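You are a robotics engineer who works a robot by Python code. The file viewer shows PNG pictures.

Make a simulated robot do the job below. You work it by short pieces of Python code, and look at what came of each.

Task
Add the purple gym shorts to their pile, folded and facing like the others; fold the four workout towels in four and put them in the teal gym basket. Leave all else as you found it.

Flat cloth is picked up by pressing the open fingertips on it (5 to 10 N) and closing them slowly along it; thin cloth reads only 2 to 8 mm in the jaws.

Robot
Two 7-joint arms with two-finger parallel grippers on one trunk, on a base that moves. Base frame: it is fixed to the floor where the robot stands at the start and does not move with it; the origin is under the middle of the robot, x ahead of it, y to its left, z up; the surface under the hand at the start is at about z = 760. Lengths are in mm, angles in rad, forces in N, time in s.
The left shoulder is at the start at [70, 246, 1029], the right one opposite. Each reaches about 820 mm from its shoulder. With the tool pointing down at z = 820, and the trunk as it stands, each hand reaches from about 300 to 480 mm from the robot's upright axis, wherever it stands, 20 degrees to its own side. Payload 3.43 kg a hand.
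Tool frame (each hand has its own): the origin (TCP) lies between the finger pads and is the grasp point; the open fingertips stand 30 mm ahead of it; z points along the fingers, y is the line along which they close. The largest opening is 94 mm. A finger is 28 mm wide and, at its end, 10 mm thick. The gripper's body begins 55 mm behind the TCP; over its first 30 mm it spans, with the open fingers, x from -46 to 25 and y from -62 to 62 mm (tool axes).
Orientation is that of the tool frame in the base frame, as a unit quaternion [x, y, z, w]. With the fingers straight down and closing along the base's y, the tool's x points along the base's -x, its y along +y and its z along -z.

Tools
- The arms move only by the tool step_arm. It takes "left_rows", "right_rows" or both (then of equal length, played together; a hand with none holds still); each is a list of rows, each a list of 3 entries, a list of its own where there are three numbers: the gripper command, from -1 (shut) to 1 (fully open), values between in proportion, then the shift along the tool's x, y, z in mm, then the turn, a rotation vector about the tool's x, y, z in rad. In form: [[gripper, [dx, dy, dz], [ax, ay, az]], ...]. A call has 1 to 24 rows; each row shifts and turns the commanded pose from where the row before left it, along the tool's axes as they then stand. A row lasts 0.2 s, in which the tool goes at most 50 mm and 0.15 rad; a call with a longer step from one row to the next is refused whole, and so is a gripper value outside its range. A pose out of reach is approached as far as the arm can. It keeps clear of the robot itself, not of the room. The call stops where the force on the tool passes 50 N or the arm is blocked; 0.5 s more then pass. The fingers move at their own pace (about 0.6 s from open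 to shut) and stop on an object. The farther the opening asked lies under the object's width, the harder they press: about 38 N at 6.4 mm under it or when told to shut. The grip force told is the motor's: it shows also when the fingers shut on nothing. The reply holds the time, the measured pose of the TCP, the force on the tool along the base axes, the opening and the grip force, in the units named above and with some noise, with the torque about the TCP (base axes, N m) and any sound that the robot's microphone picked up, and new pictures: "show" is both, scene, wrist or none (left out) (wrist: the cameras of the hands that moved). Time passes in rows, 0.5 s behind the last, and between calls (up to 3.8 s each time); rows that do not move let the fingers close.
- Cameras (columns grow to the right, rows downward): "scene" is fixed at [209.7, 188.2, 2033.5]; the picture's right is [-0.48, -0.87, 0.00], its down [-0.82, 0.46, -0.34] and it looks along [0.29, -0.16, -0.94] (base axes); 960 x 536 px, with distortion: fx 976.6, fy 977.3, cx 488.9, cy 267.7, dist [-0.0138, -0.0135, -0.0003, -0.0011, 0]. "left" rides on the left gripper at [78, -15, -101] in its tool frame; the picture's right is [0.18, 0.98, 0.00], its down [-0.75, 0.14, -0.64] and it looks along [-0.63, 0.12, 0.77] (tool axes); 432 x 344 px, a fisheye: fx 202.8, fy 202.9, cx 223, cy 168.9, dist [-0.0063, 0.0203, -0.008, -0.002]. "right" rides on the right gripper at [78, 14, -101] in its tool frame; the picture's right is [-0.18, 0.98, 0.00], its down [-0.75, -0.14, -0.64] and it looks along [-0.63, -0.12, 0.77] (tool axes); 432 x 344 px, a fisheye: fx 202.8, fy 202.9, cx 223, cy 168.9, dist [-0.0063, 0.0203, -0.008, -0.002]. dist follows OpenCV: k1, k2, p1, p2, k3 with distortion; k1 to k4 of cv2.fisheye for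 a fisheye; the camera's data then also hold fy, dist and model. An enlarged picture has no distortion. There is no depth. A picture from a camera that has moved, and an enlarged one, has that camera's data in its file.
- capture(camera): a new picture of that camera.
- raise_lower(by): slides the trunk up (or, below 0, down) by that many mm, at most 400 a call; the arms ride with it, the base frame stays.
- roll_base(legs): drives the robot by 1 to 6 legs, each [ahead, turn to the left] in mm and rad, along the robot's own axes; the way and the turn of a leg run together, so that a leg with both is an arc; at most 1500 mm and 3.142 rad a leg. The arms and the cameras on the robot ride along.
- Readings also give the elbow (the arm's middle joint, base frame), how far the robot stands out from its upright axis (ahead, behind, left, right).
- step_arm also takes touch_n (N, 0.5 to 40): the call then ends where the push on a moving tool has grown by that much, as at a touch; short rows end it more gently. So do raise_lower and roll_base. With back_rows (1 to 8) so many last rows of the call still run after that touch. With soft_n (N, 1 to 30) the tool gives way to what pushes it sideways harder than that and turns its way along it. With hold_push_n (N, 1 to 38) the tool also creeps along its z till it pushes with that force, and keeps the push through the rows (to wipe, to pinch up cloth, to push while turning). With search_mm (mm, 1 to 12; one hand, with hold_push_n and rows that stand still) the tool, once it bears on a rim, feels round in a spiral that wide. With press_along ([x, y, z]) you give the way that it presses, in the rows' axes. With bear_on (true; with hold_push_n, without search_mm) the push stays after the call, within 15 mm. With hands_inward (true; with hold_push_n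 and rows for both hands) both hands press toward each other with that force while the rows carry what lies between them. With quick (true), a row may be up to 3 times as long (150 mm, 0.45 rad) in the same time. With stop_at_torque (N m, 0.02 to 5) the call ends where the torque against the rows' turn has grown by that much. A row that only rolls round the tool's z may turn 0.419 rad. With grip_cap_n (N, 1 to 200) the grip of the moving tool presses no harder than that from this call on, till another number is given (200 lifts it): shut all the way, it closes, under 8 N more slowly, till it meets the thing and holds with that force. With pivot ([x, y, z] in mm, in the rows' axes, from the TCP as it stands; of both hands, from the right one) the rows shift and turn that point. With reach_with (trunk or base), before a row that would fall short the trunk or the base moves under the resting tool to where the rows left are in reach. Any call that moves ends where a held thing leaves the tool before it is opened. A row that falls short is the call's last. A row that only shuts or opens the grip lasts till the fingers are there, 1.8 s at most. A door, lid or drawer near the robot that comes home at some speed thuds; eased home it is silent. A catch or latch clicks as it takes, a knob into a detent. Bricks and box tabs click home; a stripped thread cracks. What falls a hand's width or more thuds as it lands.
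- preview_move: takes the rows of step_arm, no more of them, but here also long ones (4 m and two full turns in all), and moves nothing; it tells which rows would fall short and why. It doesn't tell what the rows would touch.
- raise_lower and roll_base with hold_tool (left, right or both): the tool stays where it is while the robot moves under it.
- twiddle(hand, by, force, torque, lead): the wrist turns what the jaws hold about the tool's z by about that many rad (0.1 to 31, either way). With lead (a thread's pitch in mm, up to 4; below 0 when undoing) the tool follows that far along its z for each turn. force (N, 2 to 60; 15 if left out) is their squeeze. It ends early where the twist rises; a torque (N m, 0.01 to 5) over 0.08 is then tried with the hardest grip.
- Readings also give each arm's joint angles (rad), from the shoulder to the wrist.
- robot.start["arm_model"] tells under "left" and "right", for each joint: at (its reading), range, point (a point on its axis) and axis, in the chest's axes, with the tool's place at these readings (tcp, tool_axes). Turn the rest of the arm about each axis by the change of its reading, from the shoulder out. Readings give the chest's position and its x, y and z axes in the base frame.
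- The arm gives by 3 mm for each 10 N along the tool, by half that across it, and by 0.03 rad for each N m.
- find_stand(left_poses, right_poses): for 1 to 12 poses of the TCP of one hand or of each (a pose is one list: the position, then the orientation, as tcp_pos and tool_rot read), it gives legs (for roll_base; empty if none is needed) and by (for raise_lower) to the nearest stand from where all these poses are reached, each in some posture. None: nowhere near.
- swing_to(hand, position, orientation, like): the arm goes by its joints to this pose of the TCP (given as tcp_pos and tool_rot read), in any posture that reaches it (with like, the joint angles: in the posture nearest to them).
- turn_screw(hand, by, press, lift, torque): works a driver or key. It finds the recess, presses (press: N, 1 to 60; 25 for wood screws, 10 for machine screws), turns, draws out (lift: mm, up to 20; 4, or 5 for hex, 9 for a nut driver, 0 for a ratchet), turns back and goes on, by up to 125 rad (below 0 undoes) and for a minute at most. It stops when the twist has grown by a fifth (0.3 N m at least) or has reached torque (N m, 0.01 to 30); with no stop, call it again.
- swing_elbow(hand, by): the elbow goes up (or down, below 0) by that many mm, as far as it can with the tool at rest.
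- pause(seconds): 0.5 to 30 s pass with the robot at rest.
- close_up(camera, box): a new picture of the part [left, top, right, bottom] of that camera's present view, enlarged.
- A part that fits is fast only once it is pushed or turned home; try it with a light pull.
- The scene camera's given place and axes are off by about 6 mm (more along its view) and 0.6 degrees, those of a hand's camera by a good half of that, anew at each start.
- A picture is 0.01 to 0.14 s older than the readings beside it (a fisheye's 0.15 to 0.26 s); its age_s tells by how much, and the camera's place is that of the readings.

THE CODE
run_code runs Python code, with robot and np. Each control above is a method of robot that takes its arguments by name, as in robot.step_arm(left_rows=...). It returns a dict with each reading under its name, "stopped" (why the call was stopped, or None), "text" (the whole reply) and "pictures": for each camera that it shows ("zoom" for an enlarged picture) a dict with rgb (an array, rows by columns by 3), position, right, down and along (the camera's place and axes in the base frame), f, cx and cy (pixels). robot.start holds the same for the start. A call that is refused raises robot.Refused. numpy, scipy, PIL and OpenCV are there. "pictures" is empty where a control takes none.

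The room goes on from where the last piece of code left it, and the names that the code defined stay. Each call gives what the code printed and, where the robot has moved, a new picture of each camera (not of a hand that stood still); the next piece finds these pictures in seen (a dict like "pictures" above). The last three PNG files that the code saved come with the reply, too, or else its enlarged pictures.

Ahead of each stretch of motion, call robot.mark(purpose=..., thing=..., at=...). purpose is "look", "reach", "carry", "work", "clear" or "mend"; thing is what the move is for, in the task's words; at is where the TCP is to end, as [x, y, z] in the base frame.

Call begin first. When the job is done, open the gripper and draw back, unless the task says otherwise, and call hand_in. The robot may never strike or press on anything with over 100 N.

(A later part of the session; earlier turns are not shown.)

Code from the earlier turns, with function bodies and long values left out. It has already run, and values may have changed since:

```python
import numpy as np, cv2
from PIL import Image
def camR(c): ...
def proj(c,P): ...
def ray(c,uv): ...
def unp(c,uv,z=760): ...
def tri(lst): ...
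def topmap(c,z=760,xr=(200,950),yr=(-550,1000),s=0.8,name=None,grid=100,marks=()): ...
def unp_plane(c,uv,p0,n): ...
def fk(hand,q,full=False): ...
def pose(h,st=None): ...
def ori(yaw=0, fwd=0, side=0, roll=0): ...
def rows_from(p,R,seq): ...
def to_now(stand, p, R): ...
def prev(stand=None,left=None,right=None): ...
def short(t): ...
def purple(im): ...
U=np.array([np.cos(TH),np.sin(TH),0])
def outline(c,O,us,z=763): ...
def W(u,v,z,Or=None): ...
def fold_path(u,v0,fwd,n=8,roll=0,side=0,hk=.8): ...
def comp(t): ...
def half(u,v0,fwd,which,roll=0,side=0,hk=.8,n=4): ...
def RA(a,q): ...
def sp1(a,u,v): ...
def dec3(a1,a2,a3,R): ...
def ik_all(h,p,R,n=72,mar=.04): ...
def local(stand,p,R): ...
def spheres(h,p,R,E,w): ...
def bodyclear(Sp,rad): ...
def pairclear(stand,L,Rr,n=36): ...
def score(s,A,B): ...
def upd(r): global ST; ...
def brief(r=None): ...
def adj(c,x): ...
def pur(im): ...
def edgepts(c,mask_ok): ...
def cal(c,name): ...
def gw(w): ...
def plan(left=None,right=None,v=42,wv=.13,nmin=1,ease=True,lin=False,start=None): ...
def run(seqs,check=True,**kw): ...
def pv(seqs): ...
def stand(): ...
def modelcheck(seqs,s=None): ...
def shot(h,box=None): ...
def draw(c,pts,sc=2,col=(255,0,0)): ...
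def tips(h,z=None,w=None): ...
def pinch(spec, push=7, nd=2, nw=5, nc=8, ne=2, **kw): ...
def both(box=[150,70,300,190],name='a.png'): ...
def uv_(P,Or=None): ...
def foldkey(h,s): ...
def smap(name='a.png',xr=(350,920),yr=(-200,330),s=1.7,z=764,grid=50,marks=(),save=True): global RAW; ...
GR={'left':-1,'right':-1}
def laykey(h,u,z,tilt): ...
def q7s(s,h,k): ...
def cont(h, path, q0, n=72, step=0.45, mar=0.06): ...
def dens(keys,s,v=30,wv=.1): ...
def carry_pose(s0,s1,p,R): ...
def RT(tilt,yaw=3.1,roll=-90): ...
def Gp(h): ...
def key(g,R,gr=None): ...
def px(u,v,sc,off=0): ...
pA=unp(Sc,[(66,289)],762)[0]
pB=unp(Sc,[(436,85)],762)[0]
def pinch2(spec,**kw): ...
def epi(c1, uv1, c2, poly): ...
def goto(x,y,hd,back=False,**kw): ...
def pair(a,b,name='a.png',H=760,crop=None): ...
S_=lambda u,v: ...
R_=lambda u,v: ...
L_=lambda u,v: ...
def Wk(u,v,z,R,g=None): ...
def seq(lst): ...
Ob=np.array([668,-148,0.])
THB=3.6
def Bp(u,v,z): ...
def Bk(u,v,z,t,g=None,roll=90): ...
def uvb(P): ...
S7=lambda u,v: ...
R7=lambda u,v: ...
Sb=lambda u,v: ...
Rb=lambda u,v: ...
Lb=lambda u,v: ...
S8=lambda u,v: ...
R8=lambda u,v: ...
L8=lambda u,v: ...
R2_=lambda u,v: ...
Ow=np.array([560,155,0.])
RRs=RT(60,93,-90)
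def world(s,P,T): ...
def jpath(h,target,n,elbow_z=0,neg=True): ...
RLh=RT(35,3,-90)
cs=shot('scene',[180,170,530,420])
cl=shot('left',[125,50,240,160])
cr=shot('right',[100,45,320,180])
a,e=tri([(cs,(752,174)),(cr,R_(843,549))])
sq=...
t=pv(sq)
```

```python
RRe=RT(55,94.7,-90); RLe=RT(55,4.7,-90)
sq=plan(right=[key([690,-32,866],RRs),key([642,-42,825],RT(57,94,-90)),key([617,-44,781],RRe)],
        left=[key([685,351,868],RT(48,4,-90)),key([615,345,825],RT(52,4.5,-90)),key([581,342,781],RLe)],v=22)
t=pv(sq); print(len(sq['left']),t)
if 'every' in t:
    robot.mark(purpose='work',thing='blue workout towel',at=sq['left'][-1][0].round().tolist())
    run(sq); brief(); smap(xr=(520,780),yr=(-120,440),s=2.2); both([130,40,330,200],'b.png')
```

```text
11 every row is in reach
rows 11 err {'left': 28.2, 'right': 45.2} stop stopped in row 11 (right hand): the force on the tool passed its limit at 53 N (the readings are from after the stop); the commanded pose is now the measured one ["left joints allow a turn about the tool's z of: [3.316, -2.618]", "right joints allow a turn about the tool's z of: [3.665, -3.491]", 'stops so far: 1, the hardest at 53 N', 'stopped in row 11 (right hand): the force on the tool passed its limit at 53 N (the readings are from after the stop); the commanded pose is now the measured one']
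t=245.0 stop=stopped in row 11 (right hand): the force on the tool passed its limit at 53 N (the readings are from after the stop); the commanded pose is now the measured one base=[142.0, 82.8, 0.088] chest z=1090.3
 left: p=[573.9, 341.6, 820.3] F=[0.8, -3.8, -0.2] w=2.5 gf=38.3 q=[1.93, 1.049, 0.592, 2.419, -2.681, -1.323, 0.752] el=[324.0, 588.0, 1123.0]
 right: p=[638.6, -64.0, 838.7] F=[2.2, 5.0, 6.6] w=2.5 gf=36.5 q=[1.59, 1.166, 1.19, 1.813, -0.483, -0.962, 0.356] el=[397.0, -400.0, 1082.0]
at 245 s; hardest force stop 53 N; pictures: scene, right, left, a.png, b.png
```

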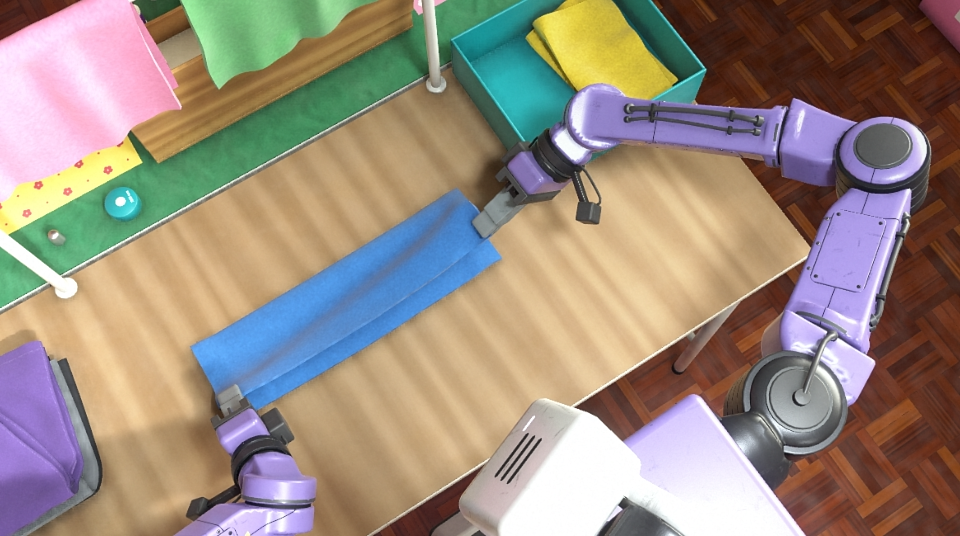

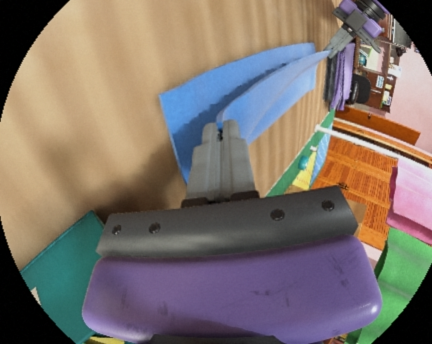

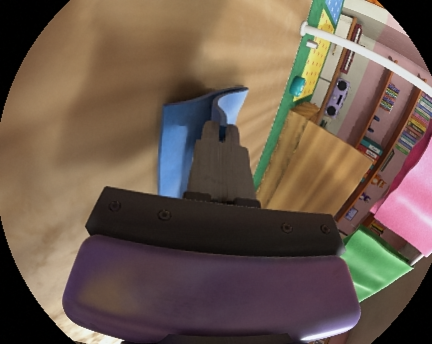

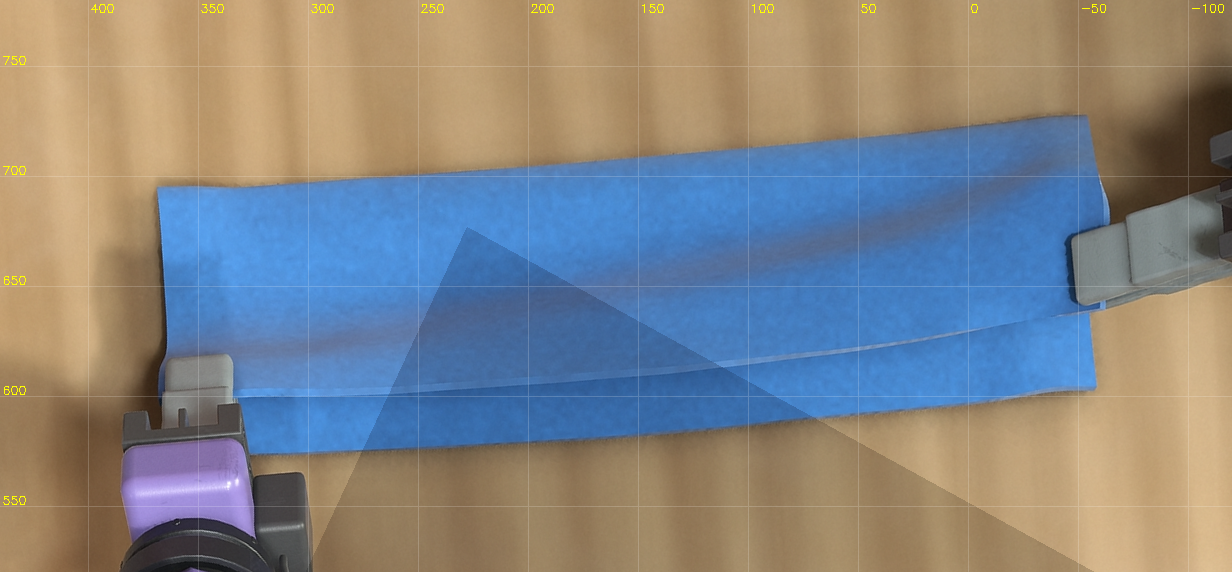

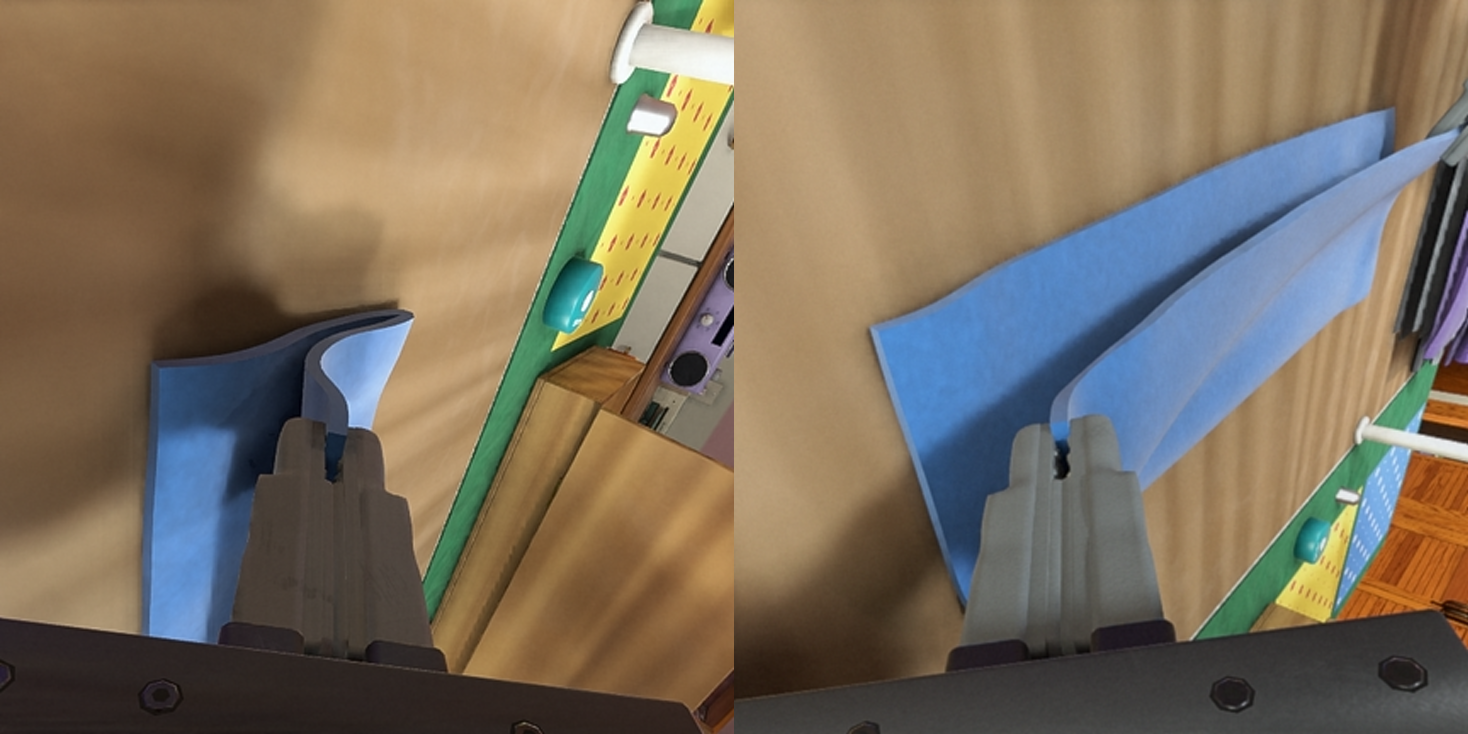

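```python
def boxpts(lo,hi,st=8):
    ax=[np.linspace(a,b,max(2,int((b-a)/st)+1)) for a,b in zip(lo,hi)]; P=np.stack(np.meshgrid(*ax,indexing='ij'),-1).reshape(-1,3)
    on=((np.abs(P-lo)<1e-6)|(np.abs(P-hi)<1e-6)).any(1); return P[on]
def handpts(h,w):
    sg=-1 if h=='left' else 1
    B=[((-28,-64,-85),(28,64,-55)),((-46,-25,-125),(-20,25,-55)),((-58,-22,-130),(-25,22,-75)),((-30,-55,-130),(30,55,-85)),((-42,-42,-175),(42,42,-130)),((-55,-55,-245),(55,55,-165)),((60,15*sg-20,-122),(100,15*sg+20,-84))]
    for s in (-1,1):
        B.append(((-15,min(s*w/2,s*(w/2+18)),-55),(15,max(s*w/2,s*(w/2+18)),10)))
    return np.concatenate([boxpts(np.array(a,float),np.array(b,float)) for a,b in B])
def envclear(h,p,R,w=10):
    P=p+R.apply(handpts(h,w)); out={}
    out['table']=(P[:,2]-760).min()
    q=uvb(P); ds=[]
    for lo,hi in (((0,-279,700),(5,1,849)),((222,-279,700),(228,1,849)),((0,-5,700),(228,1,849)),((0,-279,700),(228,-271,849))):
        ds.append(np.linalg.norm(np.maximum(np.maximum(np.array(lo)-q,q-np.array(hi)),0),axis=1).min())
    out['basket']=min(ds)
    out['post']=min((np.hypot(P[:,0]-a[0],P[:,1]-a[1])-9).min() for a in (pA,pB))
    q=P-pA; out['rail']=(np.hypot(q@U,P[:,2]-1232)-16).min()
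    out['pile']=np.linalg.norm(np.maximum(np.maximum(np.array([555,530,700])-P,P-np.array([850,850,820])),0),axis=1).min()
    return out
def envcheck(seqs):
    for h,s in seqs.items():
        rs=[envclear(h,p,R,(g+1)*47) for p,R,g in s]
        print(h,{k:(round(min(r[k] for r in rs)),int(np.argmin([r[k] for r in rs]))) for k in rs[0]})
c=cal(seen['scene'],'scene'); print(unp(c,[(452,40),(705,70)],848).round(),unp(c,[(449,40),(702,70)],848).round())
print(envclear('right',*pose('right')))
RRe=RT(52,76,-90)
sq=plan(right=[key([626,-41,826],RT(55,86,-90)),key([619,-43,812],RT(53,79,-90)),key([617,-44,781],RRe)],left=[key([594,343,804],RT(53,4.6,-90)),key([587,342,796],RT(54,4.6,-90)),key([581,342,781],RLe)],v=14,wv=.08)
print(len(sq['left']),pv(sq)); envcheck(sq); print([round(envclear('right',p,R)['basket']) for p,R,g in sq['right']])
```

```text
[[ 895. -139.  848.]
 [ 684. -425.  848.]] [[ 897. -136.  848.]
 [ 686. -421.  848.]]
{'table': np.float64(53.93174141695681), 'basket': np.float64(0.0), 'post': np.float64(178.81032078804486), 'rail': np.float64(252.40126658667106), 'pile': np.float64(570.7145077965638)}
8 every row is in reach
left {'table': (17, 7), 'basket': (449, 0), 'post': (281, 0), 'rail': (421, 1), 'pile': (122, 0)}
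right {'table': (19, 7), 'basket': (0, 0), 'post': (182, 0), 'rail': (256, 0), 'pile': (575, 0)}
[0, 5, 16, 16, 14, 14, 16, 16]
at 245 s; pictures: scene
```

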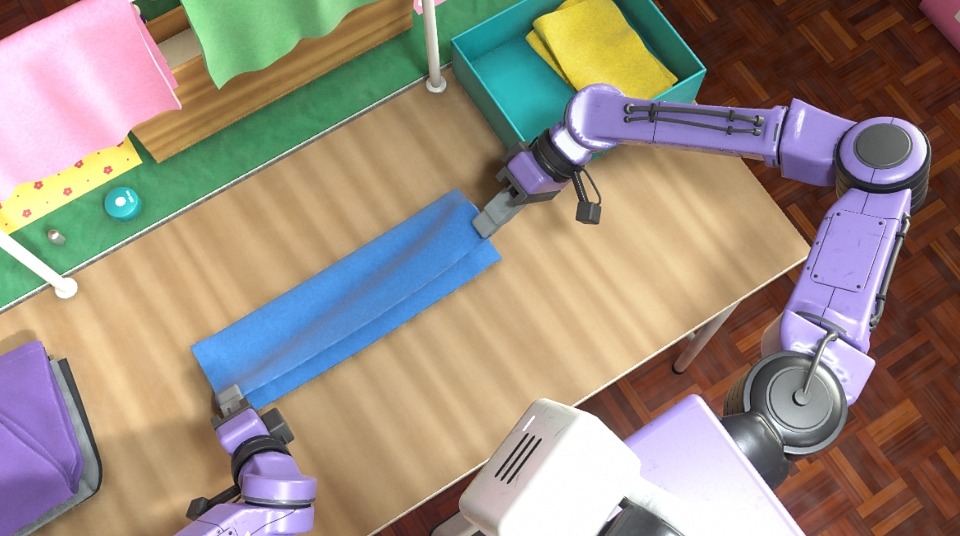

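```python
print(GR)
print(Gp('left'),Gp('right'))
print(pv(sq))
envcheck(sq)
```

```text
{'left': -1.0, 'right': -1.0}
[597.80998459 343.72275156 802.30537405] [637.24743673 -41.37476461 819.04626509]
every row is in reach
left {'table': (17, 7), 'basket': (449, 0), 'post': (281, 0), 'rail': (421, 1), 'pile': (122, 0)}
right {'table': (19, 7), 'basket': (0, 0), 'post': (182, 0), 'rail': (256, 0), 'pile': (575, 0)}
at 245 s; pictures: scene
```

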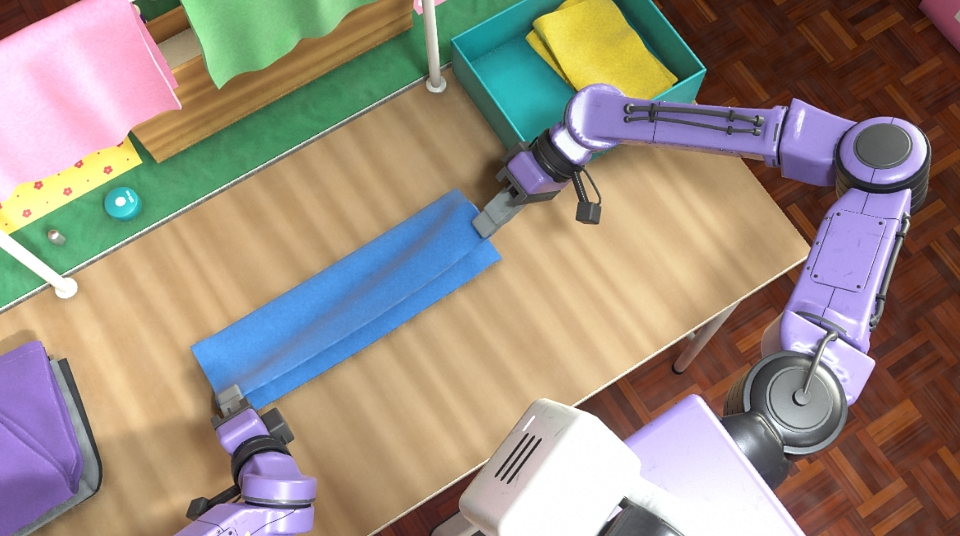

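```python
robot.mark(purpose='work',thing='blue workout towel',at=[float(x) for x in sq['right'][-1][0]])
print(run(sq)); brief()
smap('a.png',(480,800),(-150,420),2.2,764)
print(Gp('left'),Gp('right'))
```

```text
rows 8 err {'left': 1.9, 'right': 2.4} stop None ["left joints allow a turn about the tool's z of: [3.316, -2.443]", "right joints allow a turn about the tool's z of: [4.014, -3.665]", 'stops so far: 1, the hardest at 53 N']
True
t=247.5 stop=None base=[141.9, 82.8, 0.088] chest z=1091.0
 left: p=[554.9, 340.5, 799.0] F=[1.5, -4.5, -0.1] w=2.5 gf=38.0 q=[1.826, 1.042, 0.567, 2.421, -2.82, -1.393, 0.857] el=[328.0, 588.0, 1107.0]
 right: p=[609.7, -66.3, 797.8] F=[-1.4, 3.1, 0.7] w=2.5 gf=35.2 q=[1.525, 1.3, 1.075, 2.011, -0.658, -0.485, 0.407] el=[362.0, -420.0, 1072.0]
[579.41211974 342.47528641 781.81703665] [615.48299594 -42.97588754 779.84052518]
at 247 s; pictures: scene, right, left, a.png
```

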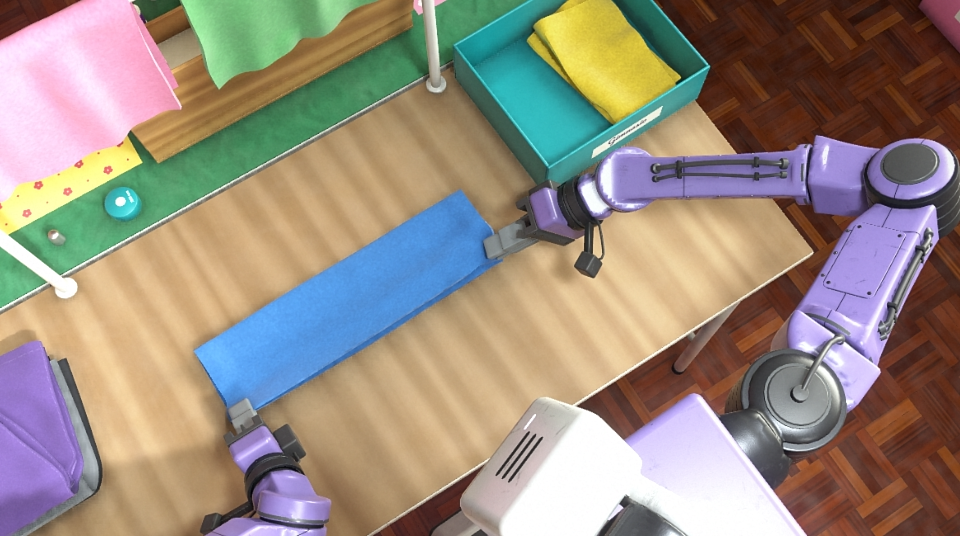

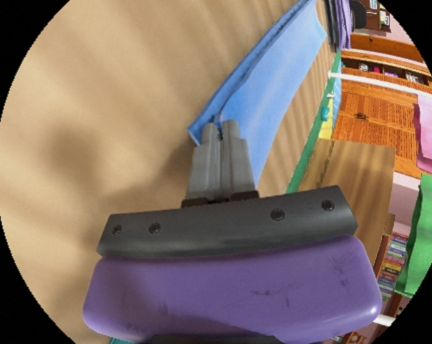

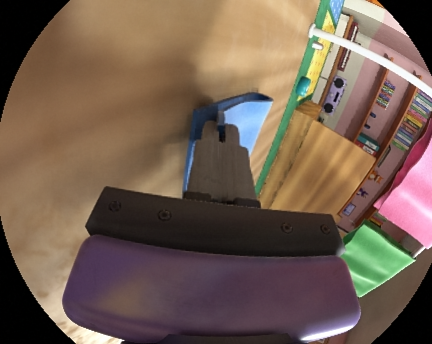

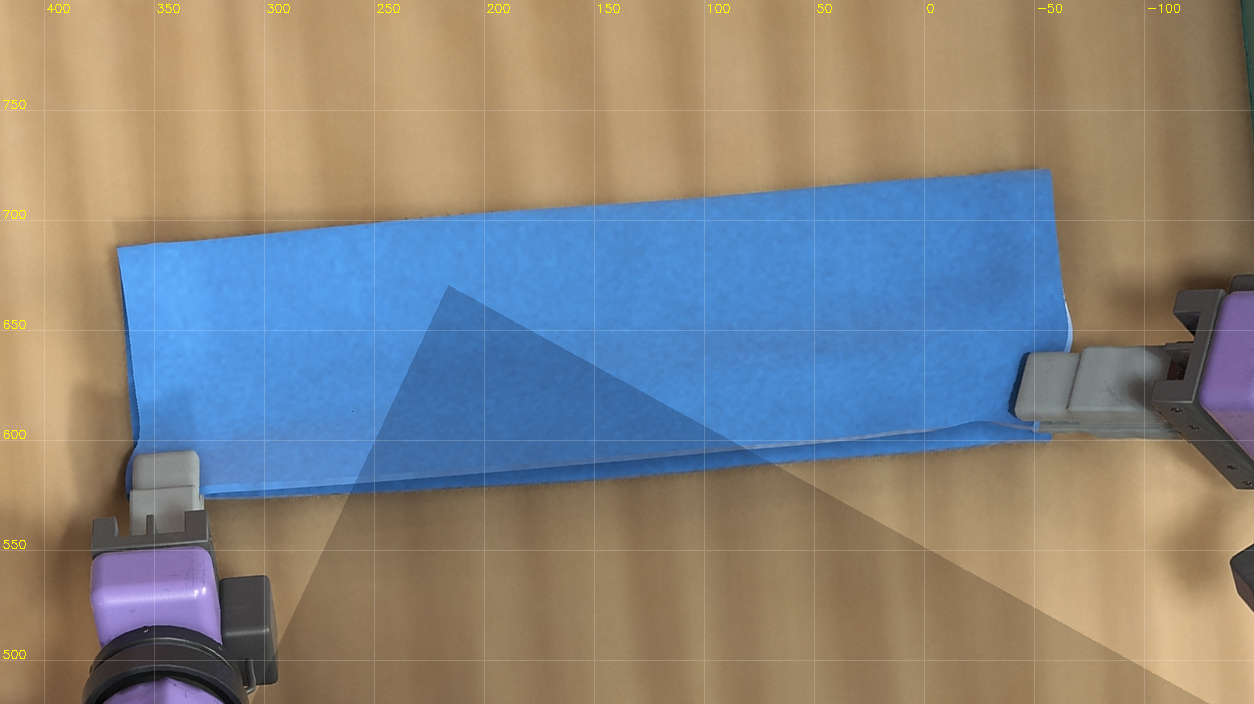

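```python
print(Ob,THB)
smap('a.png',(620,960),(-480,-100),2.4,848,grid=50)
```

```text
[ 668. -148.    0.] 3.6
at 247 s; pictures: a.png
```

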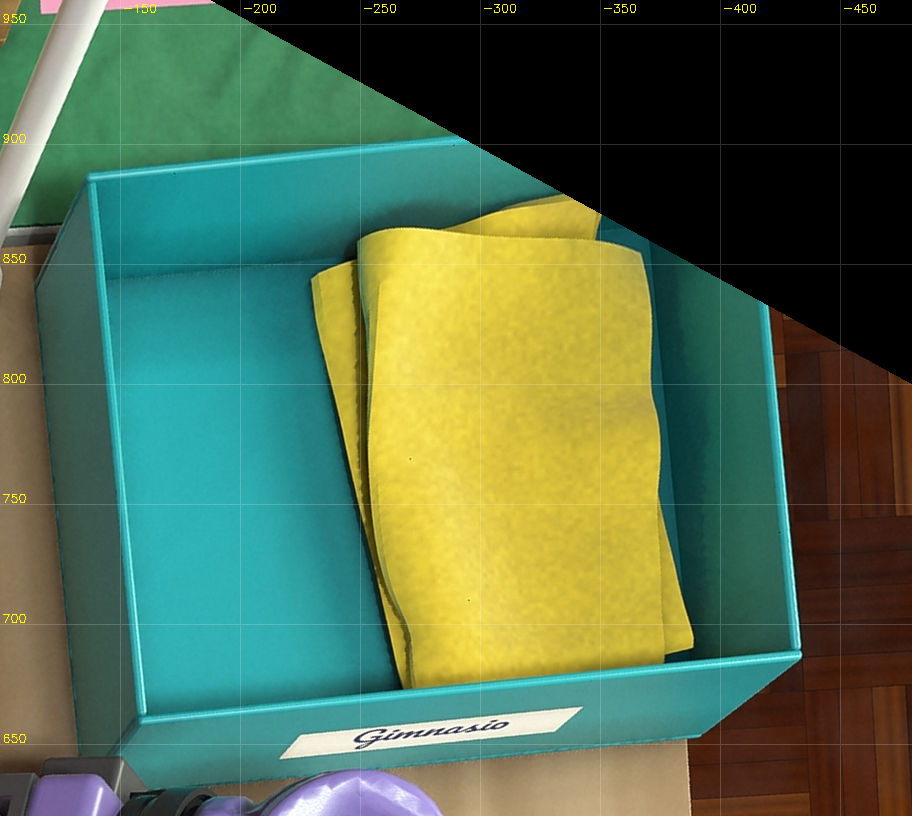

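```python
Ob=np.array([660.,-156.5,0]); THB=5.4
UB=np.array([np.cos(np.radians(THB)),np.sin(np.radians(THB)),0]); VB=np.array([-UB[1],UB[0],0])
print(envclear('right',*pose('right'),13))
gl,gr=Gp('left'),Gp('right'); Rl,Rr=pose('left')[1],pose('right')[1]
zl,zr=Rl.apply([0,0,1]),Rr.apply([0,0,1]); print(zl,zr)
# strip geometry
c0=np.array([643.,152.,0]); Us=np.array([np.cos(np.radians(4.4)),np.sin(np.radians(4.4)),0])
pc=c0+12*Us+np.array([0,0,799.])
for roll in (90,-90):
    Rp=ori(4.4,0,0,0)
print(np.round(ori(4.4).as_matrix(),2)); print(np.round(RT(0,4.4,90).as_matrix(),2)); print(np.round(Rr.as_matrix(),2))
sq1=plan(left=[key(gl-2*zl,Rl,gw(13)),key(gl-3*zl,Rl,gw(13)),key(gl-26*zl+[-3,0,-4],Rl),key([520,370,860],RT(40,4.7,-90)),key([480,420,930],RT(30,4.7,-90))],
         right=[key(gr-2*zr,Rr,gw(13)),key(gr-3*zr,Rr,gw(13)),key(gr-26*zr+[-4,0,-2],RT(51,74,-90)),key([590,-50,860],RT(35,80,-90),gw(30)),key([640,90,870],RT(10,90,-90),gw(70))])
print(pv(sq1)); envcheck(sq1); print(modelcheck(sq1))
```

```text
{'table': np.float64(12.064992247069995), 'basket': np.float64(12.36931687685298), 'post': np.float64(225.6127676429979), 'rail': np.float64(345.31955547884115), 'pile': np.float64(570.6513027021786)}
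[ 0.81707066  0.06584288 -0.57276544] [ 0.19276653  0.77747042 -0.59864916]
[[-1.   -0.08  0.  ]
 [-0.08  1.    0.  ]
 [-0.    0.   -1.  ]]
[[ 0.08 -1.    0.  ]
 [-1.   -0.08  0.  ]
 [-0.    0.   -1.  ]]
[[-0.97  0.15  0.19]
 [ 0.25  0.58  0.78]
 [ 0.01  0.8  -0.6 ]]
L[2,3,4,5,6,7,8,9] joint 4 14.0
left {'table': (19, 0), 'basket': (463, 0), 'post': (307, 0), 'rail': (395, 8), 'pile': (134, 0)}
right {'table': (19, 0), 'basket': (15, 0), 'post': (206, 7), 'rail': (180, 8), 'pile': (399, 8)}
[76, -999, -999, -999, -999, -999, -999, -999, -999]
at 247 s; pictures: scene
```

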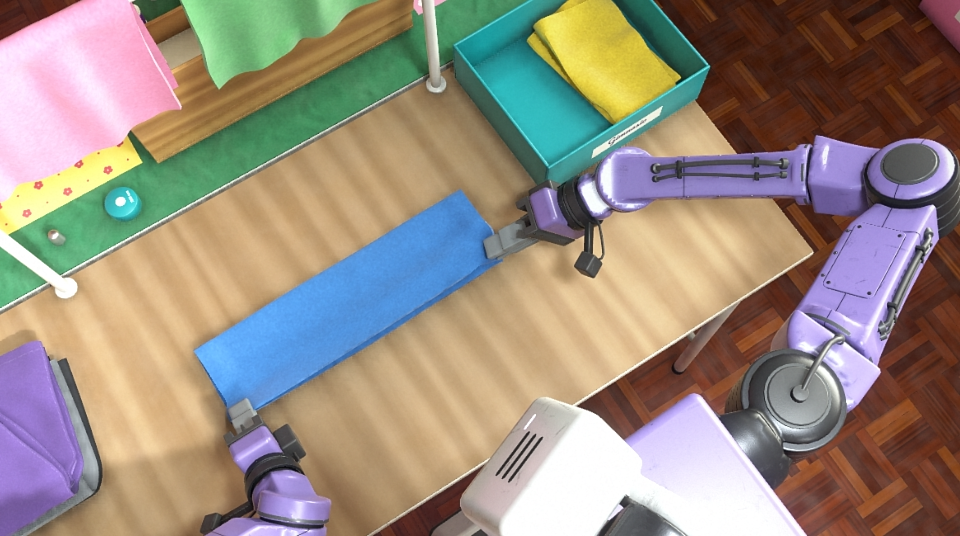

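```python
Vs=np.array([-Us[1],Us[0],0])
pc=np.array([643.,148.,0])+11*Us
Rp=ori(4.4)
sq1=plan(left=[key(gl+[-1,0,0],Rl,gw(13)),key(gl+[-3,0,0],Rl,gw(13)),key(gl+[-20,6,1],RT(56,2,-90)),key([562,385,810],RT(60,-10,-90)),key([590,430,870],RT(75,-15,-90)),key([610,440,900],RT(85,-15,-90))],
         right=[key(gr-1*zr,Rr,gw(13)),key(gr-3*zr,Rr,gw(13)),key(gr-26*zr+[-4,0,-2],RT(51,74,-90)),key([598,-55,845],RT(38,78,-90),gw(25)),key([640,90,850],RT(10,90,-90),gw(60)),key([pc[0],pc[1],800],Rp,gw(70))],v=36)
print(len(sq1['left']),pv(sq1)); envcheck(sq1); print(modelcheck(sq1))
print([round(g,2) for _,_,g in sq1['right']]); print(np.round([p+R.apply([0,0,30]) for p,R,g in sq1['right']]))
```

```text
11 L[3,4] robot's body 8.0
left {'table': (13, 0), 'basket': (467, 0), 'post': (248, 10), 'rail': (383, 10), 'pile': (52, 10)}
right {'table': (20, 0), 'basket': (15, 0), 'post': (204, 6), 'rail': (188, 7), 'pile': (322, 10)}
[70, -999, -999, 85, 87, 88, 89, 90, 86, 84, 82]
[np.float64(-0.72), np.float64(-0.66), np.float64(-0.52), np.float64(-0.36), np.float64(-0.2), np.float64(-0.04), np.float64(0.13), np.float64(0.28), np.float64(0.38), np.float64(0.45), np.float64(0.49)]
[[611. -56. 787.]
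 [603. -63. 807.]
 [599. -58. 840.]
 [599. -46. 847.]
 [607. -17. 849.]
 [619.  20. 850.]
 [631.  60. 850.]
 [641.  92. 850.]
 [647. 119. 835.]
 [652. 139. 812.]
 [654. 149. 800.]]
at 247 s; pictures: scene
```

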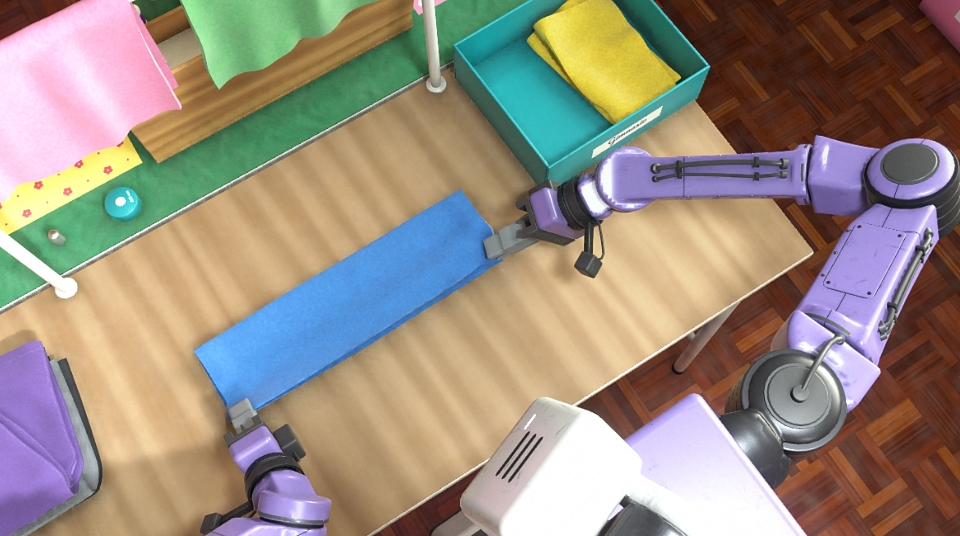

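```python
def cat(*ss): return {h:sum([s[h] for s in ss],[]) for h in ss[0]}
def ends(s): return {h:v[-1][:2] for h,v in s.items()}
a={'left':seq([(gl,Rl,13)]*2+[(gl+[-8,2,0],Rl,13),(gl+[-16,9,1],RT(55,4,-90),13)]),
   'right':seq([(gr,Rr,13)]*2+[(gr-10*zr+[-1,0,-1],Rr,13),(gr-26*zr+[-4,0,-2],RT(51,74,-90),13)])}
G0=dict(GR); GR.update(left=gw(13),right=gw(13))
b=plan(left=[key([566,395,800],RT(58,-3,-90)),key([590,430,860],RT(72,-10,-90)),key([610,440,900],RT(85,-15,-90))],
       right=[key([598,-55,845],RT(38,78,-90),gw(25)),key([640,90,850],RT(10,90,-90),gw(60)),key([pc[0],pc[1],800],Rp,gw(70))],v=38,start=ends(a))
GR.update(G0)
sq1=cat(a,b)
print(len(sq1['left']),pv(sq1)); envcheck(sq1); print(modelcheck(sq1))
```

```text
14 L[7] robot's body 6.0
left {'table': (13, 0), 'basket': (459, 0), 'post': (248, 13), 'rail': (383, 13), 'pile': (52, 13)}
right {'table': (12, 0), 'basket': (12, 0), 'post': (205, 9), 'rail': (189, 10), 'pile': (322, 13)}
[71, 71, 71, 72, 73, 38, 80, 76, 84, 87, 91, 86, 83, 82]
at 247 s; pictures: scene
```

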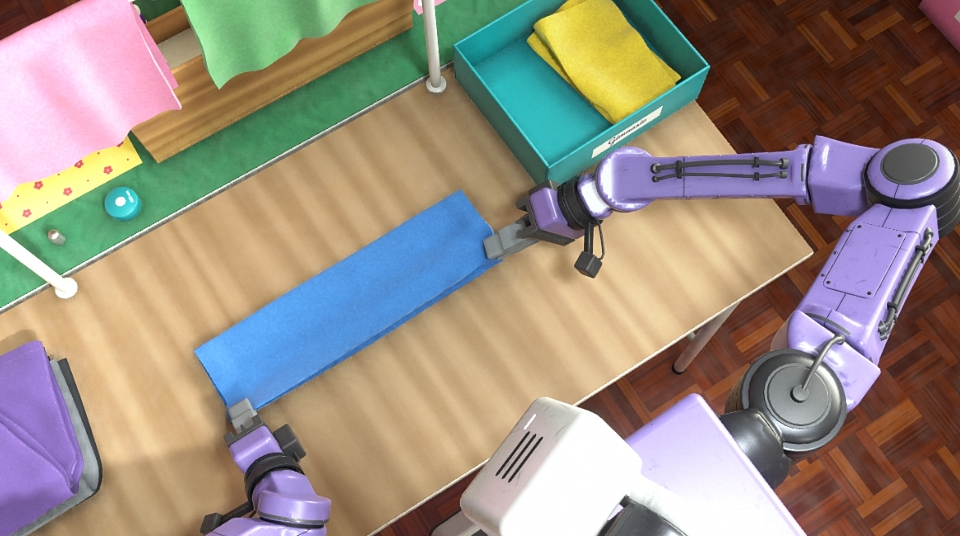

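```python
GR.update(left=gw(13),right=gw(13))
b=plan(left=[key([572,400,797],RT(58,-8,-90)),key([605,435,850],RT(70,-15,-90)),key([625,440,900],RT(85,-15,-90))],
       right=[key([598,-55,845],RT(38,78,-90),gw(25)),key([640,90,850],RT(10,90,-90),gw(60)),key([pc[0],pc[1],800],Rp,gw(70))],v=38,start=ends(a))
GR.update(G0)
sq1=cat(a,b); t=pv(sq1); print(t); envcheck(sq1)
if 'every' in t:
    robot.mark(purpose='reach',thing='blue workout towel',at=[float(x) for x in sq1['right'][-1][0]])
    print(run(sq1)); brief()
    smap('a.png',(480,800),(-150,420),2.2,770)
```

```text
L[6,7,8,9,10,11] robot's body 7.0
left {'table': (13, 0), 'basket': (459, 0), 'post': (233, 13), 'rail': (374, 13), 'pile': (46, 12)}
right {'table': (12, 0), 'basket': (12, 0), 'post': (205, 9), 'rail': (189, 10), 'pile': (322, 13)}
at 247 s; pictures: scene
```

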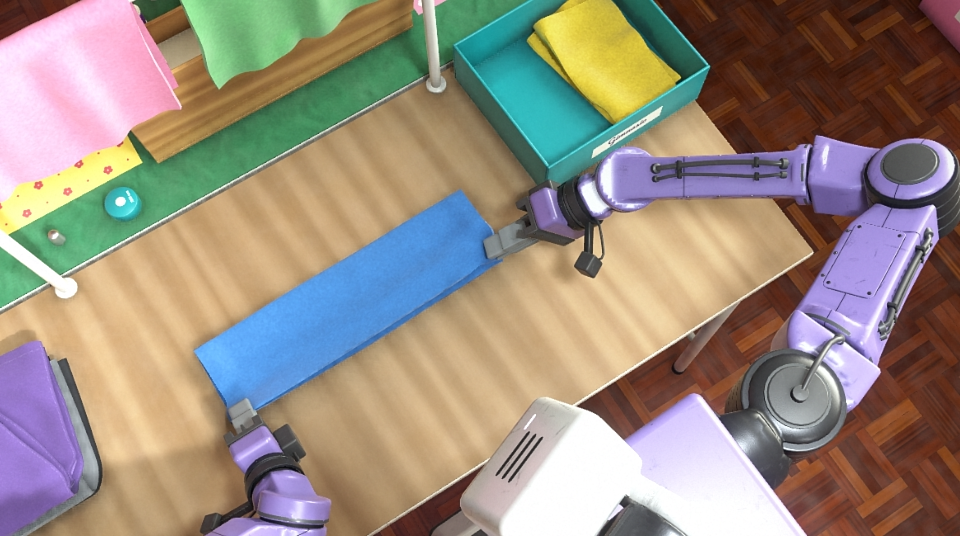

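```python
opts={'a':[key([566,392,802],RT(57,5,-90)),key([600,415,850],RT(70,5,-90)),key([640,420,900],RT(85,3,-90))],
      'b':[key([566,385,812],RT(55,5,-90)),key([600,400,850],RT(65,5,-90)),key([650,400,900],RT(85,3,-90))],
      'c':[key([570,400,805],RT(58,10,-90)),key([610,430,850],RT(70,10,-90)),key([650,430,900],RT(85,8,-90))]}
S={}
for k,L in opts.items():
    GR.update(left=gw(13),right=gw(13))
    b=plan(left=L,right=[key([598,-55,845],RT(38,78,-90),gw(25)),key([640,90,850],RT(10,90,-90),gw(60)),key([pc[0],pc[1],800],Rp,gw(70))],v=38,start=ends(a))
    GR.update(G0); S[k]=cat(a,b); print(k,pv(S[k]),modelcheck(S[k]))
```

```text
a every row is in reach [71, 71, 71, 72, 75, -999, -999, -999, -999, 83, 80, 81, 82, 82]
b L[8] joint 4, 5 11.0 [71, 71, 71, 72, -999, -999, -999, -999, -999, -999, -999, 64, 89, 85, 82]
c every row is in reach [71, 71, 71, 72, 75, -999, -999, 86, 85, 86, 88, 83, 82, 82]
at 247 s; pictures: scene
```

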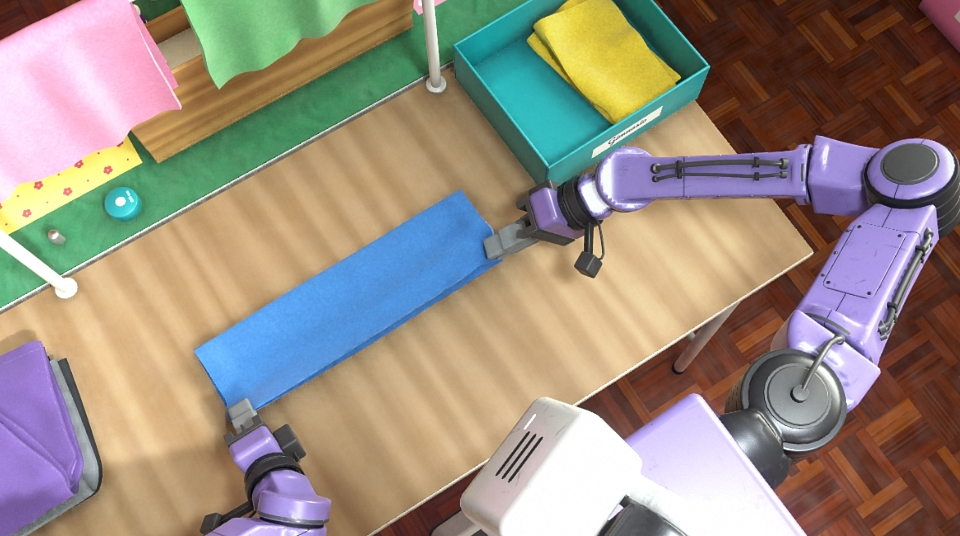

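```python
sq1=S['c']; envcheck(sq1)
robot.mark(purpose='reach',thing='blue workout towel',at=[float(x) for x in sq1['right'][-1][0]])
print(run(sq1)); brief()
smap('a.png',(480,800),(-150,420),2.2,770)
```

```text
left {'table': (13, 0), 'basket': (459, 0), 'post': (217, 13), 'rail': (361, 13), 'pile': (67, 13)}
right {'table': (12, 0), 'basket': (12, 0), 'post': (205, 9), 'rail': (189, 10), 'pile': (322, 13)}
rows 14 err {'left': 1.2, 'right': 1.3} stop None ["left joints allow a turn about the tool's z of: [1.92, -1.047]", "right joints allow a turn about the tool's z of: [1.92, -4.887]", 'stops so far: 1, the hardest at 53 N']
True
t=251.1 stop=None base=[141.9, 82.8, 0.088] chest z=1092.0
 left: p=[619.5, 426.1, 903.4] F=[1.5, -4.8, -0.6] w=12.6 gf=0.0 q=[2.299, 0.419, -0.04, 2.325, -2.841, -1.803, 1.88] el=[395.0, 470.0, 1246.0]
 right: p=[654.5, 149.2, 828.9] F=[0.2, -0.6, 1.2] w=68.6 gf=0.1 q=[1.77, 0.105, 1.096, 1.344, -0.85, -1.408, 1.555] el=[522.0, -135.0, 1136.0]
at 251 s; pictures: scene, right, left, a.png
```

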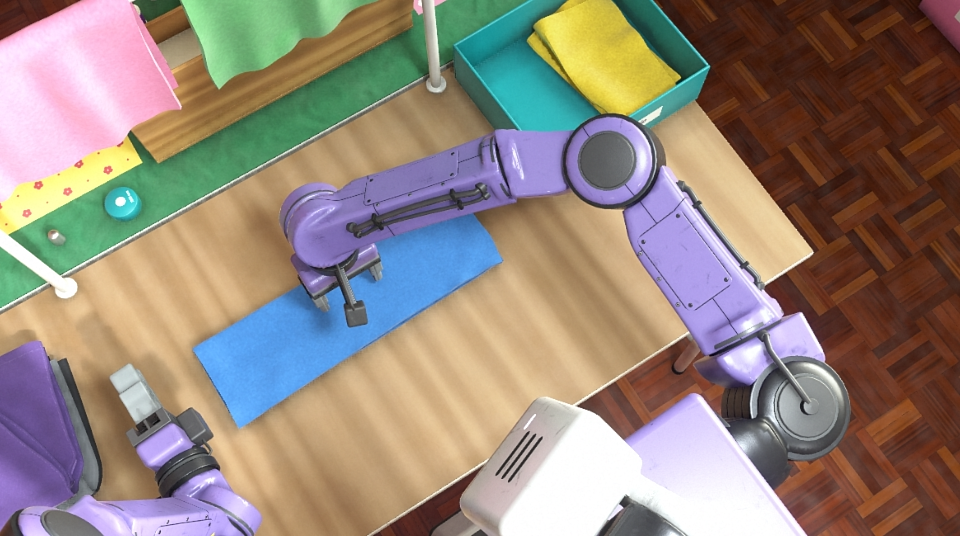

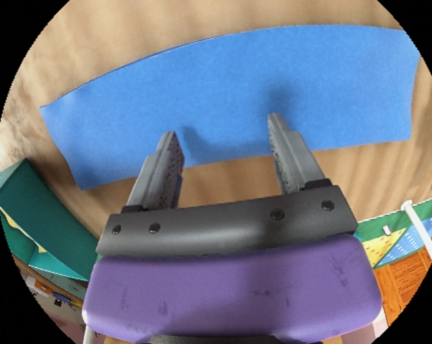

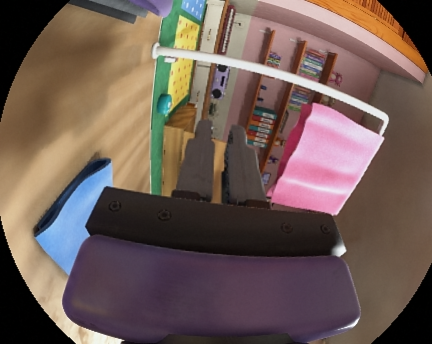

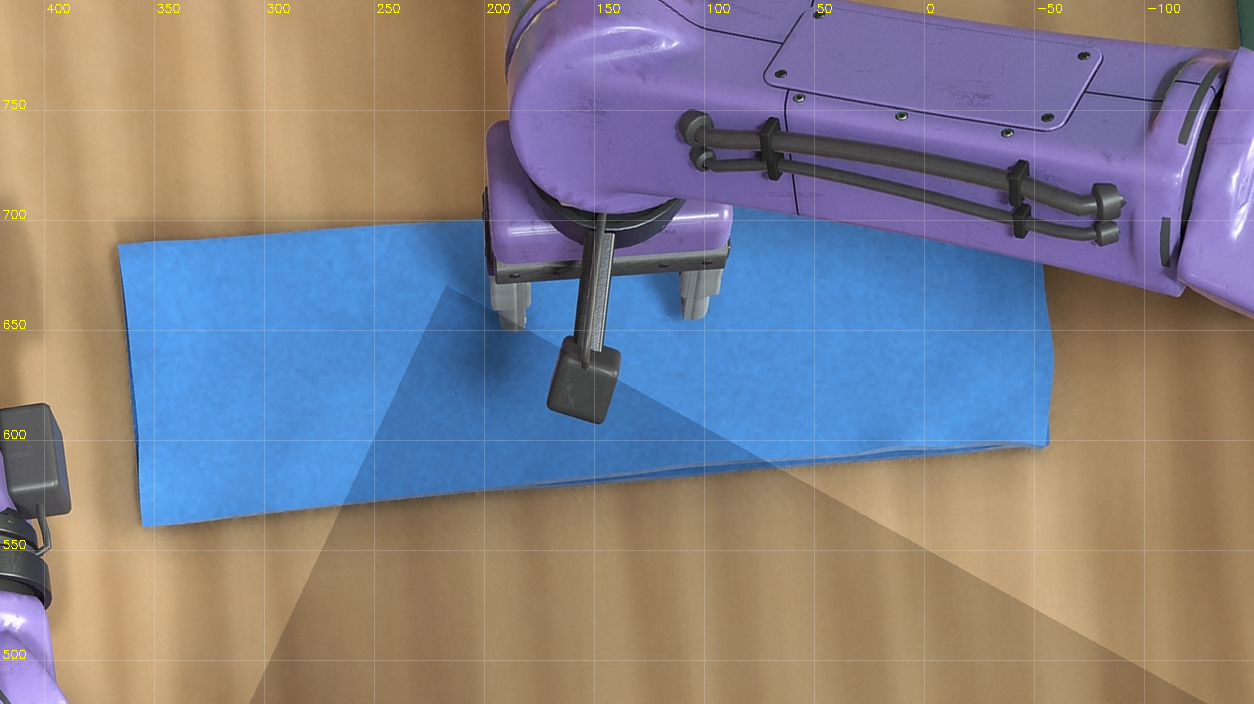

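```python
robot.mark(purpose='reach',thing='blue workout towel',at=[653,148,797])
pinch2({'right':([653,148,799],Rp,[0,0,0])},push=8); brief()
```

```text
rows 17 err {'right': 2.6} stop None ["right joints allow a turn about the tool's z of: [1.92, -4.712]", 'stops so far: 1, the hardest at 53 N']
t=256.0 stop=None base=[141.9, 82.8, 0.088] chest z=1092.0
 left: p=[618.9, 426.0, 903.7] F=[1.3, -5.0, -0.2] w=12.6 gf=0.0 q=[2.297, 0.419, -0.038, 2.325, -2.841, -1.805, 1.88] el=[395.0, 471.0, 1245.0]
 right: p=[653.7, 146.7, 796.9] F=[-0.5, -0.3, 7.8] w=11.3 gf=38.3 q=[1.73, 0.086, 1.045, 1.328, -0.901, -1.326, 1.524] el=[523.0, -130.0, 1123.0]
at 256 s; pictures: scene, right
```

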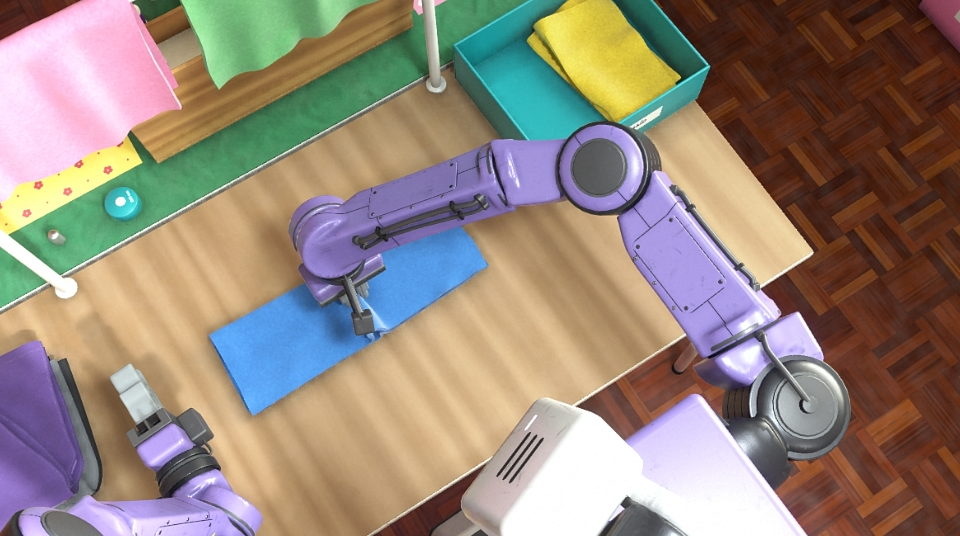

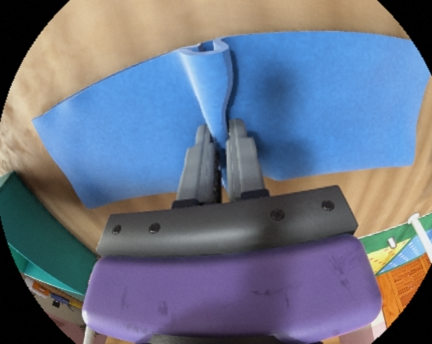

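```python
vg=-60
sq=plan(right=[key([654,147,800],Rp),key([654,145,930],Rp),key([660,110,1010],RT(5,105,-90)),key([700,-40,1058],RT(0,150,-90)),Bk(120,vg,1062,28),Bk(225,vg,1055,48),Bk(255,vg,1040,52)],v=42)
print(len(sq['right']),pv(sq)); envcheck(sq); print(modelcheck(sq))
print(np.round([np.r_[p+R.apply([0,0,30]),R.apply([0,0,1])*100] for p,R,g in sq['right']]))
```

```text
24 every row is in reach
right {'table': (43, 0), 'basket': (189, 23), 'post': (43, 23), 'rail': (51, 22), 'pile': (321, 0)}
[82, 82, 82, 82, 82, 82, 82, 82, 82, 82, 82, 82, 82, 82, 82, 82, 82, 82, 82, 82, 82, 82, 82, 82]
[[ 6.540e+02  1.470e+02  7.830e+02  0.000e+00 -0.000e+00 -1.000e+02]
 [ 6.540e+02  1.470e+02  8.160e+02  0.000e+00  0.000e+00 -1.000e+02]
 [ 6.540e+02  1.470e+02  8.570e+02  0.000e+00  0.000e+00 -1.000e+02]
 [ 6.540e+02  1.460e+02  8.970e+02  0.000e+00  0.000e+00 -1.000e+02]
 [ 6.540e+02  1.450e+02  9.370e+02 -0.000e+00  1.000e+00 -1.000e+02]
 [ 6.560e+02  1.310e+02  9.800e+02 -1.000e+00  5.000e+00 -1.000e+02]
 [ 6.600e+02  1.100e+02  1.010e+03 -2.000e+00  8.000e+00 -1.000e+02]
 [ 6.640e+02  9.000e+01  1.023e+03 -2.000e+00  7.000e+00 -1.000e+02]
 [ 6.690e+02  6.700e+01  1.034e+03 -2.000e+00  6.000e+00 -1.000e+02]
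 [ 6.750e+02  4.400e+01  1.044e+03 -2.000e+00  4.000e+00 -1.000e+02]
 [ 6.820e+02  1.900e+01  1.051e+03 -2.000e+00  3.000e+00 -1.000e+02]
 [ 6.890e+02 -6.000e+00  1.055e+03 -1.000e+00  2.000e+00 -1.000e+02]
 [ 6.970e+02 -3.200e+01  1.058e+03 -0.000e+00  0.000e+00 -1.000e+02]
 [ 7.070e+02 -5.900e+01  1.058e+03  5.000e+00 -1.000e+00 -1.000e+02]
 [ 7.180e+02 -9.200e+01  1.058e+03  1.300e+01 -2.000e+00 -9.900e+01]
 [ 7.290e+02 -1.270e+02  1.059e+03  2.100e+01 -2.000e+00 -9.800e+01]
 [ 7.420e+02 -1.600e+02  1.060e+03  2.900e+01 -1.000e+00 -9.600e+01]
 [ 7.570e+02 -1.870e+02  1.060e+03  3.600e+01  0.000e+00 -9.300e+01]
 [ 7.740e+02 -2.030e+02  1.061e+03  4.300e+01  3.000e+00 -9.000e+01]
 [ 7.960e+02 -2.040e+02  1.062e+03  5.100e+01  5.000e+00 -8.600e+01]
 [ 8.330e+02 -2.010e+02  1.061e+03  6.100e+01  6.000e+00 -7.900e+01]
 [ 8.750e+02 -1.970e+02  1.057e+03  7.100e+01  7.000e+00 -7.000e+01]
 [ 9.050e+02 -1.940e+02  1.049e+03  7.600e+01  7.000e+00 -6.400e+01]
 [ 9.200e+02 -1.920e+02  1.040e+03  7.800e+01  7.000e+00 -6.200e+01]]
at 256 s; pictures: scene
```

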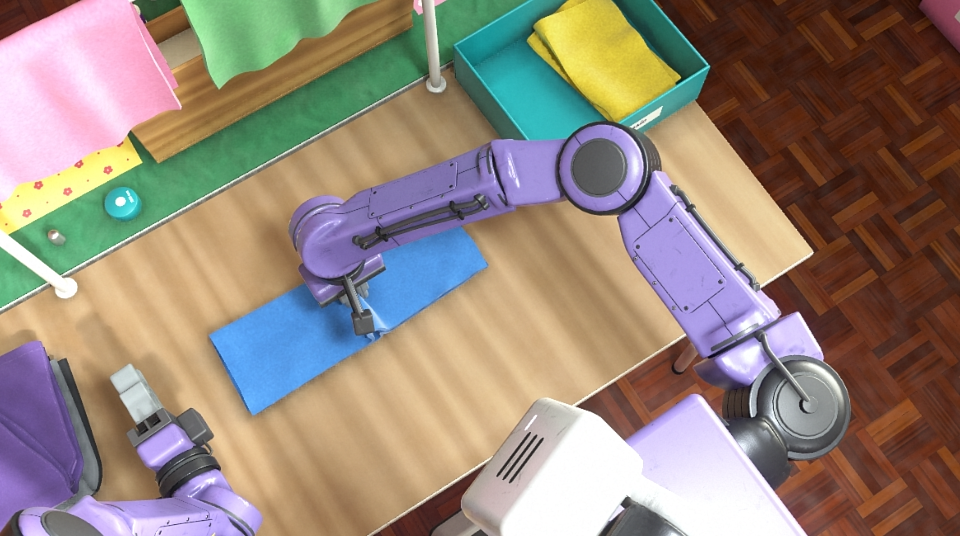

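```python
np.set_printoptions(suppress=True)
robot.mark(purpose='carry',thing='blue workout towel',at=[float(x) for x in sq['right'][-1][0]])
print(run(sq)); brief()
cs=shot('scene',[400,0,720,180]); c=shot('right',[60,20,380,275]); pair(cs,c)
```

```text
rows 24 err {'right': 4.6} stop None ["right joints allow a turn about the tool's z of: [3.665, -2.269]", 'stops so far: 1, the hardest at 53 N']
True
t=261.7 stop=None base=[141.9, 82.8, 0.088] chest z=1093.3
 left: p=[619.9, 425.9, 903.0] F=[1.4, -4.3, -0.4] w=12.6 gf=0.1 q=[2.292, 0.421, -0.037, 2.321, -2.841, -1.808, 1.88] el=[395.0, 471.0, 1245.0]
 right: p=[896.7, -194.3, 1053.9] F=[-0.4, 0.9, 0.3] w=8.5 gf=28.1 q=[1.583, 0.923, 1.777, 1.375, -1.721, -1.136, -0.723] el=[452.0, -353.0, 1102.0]
at 262 s; pictures: scene, right
```

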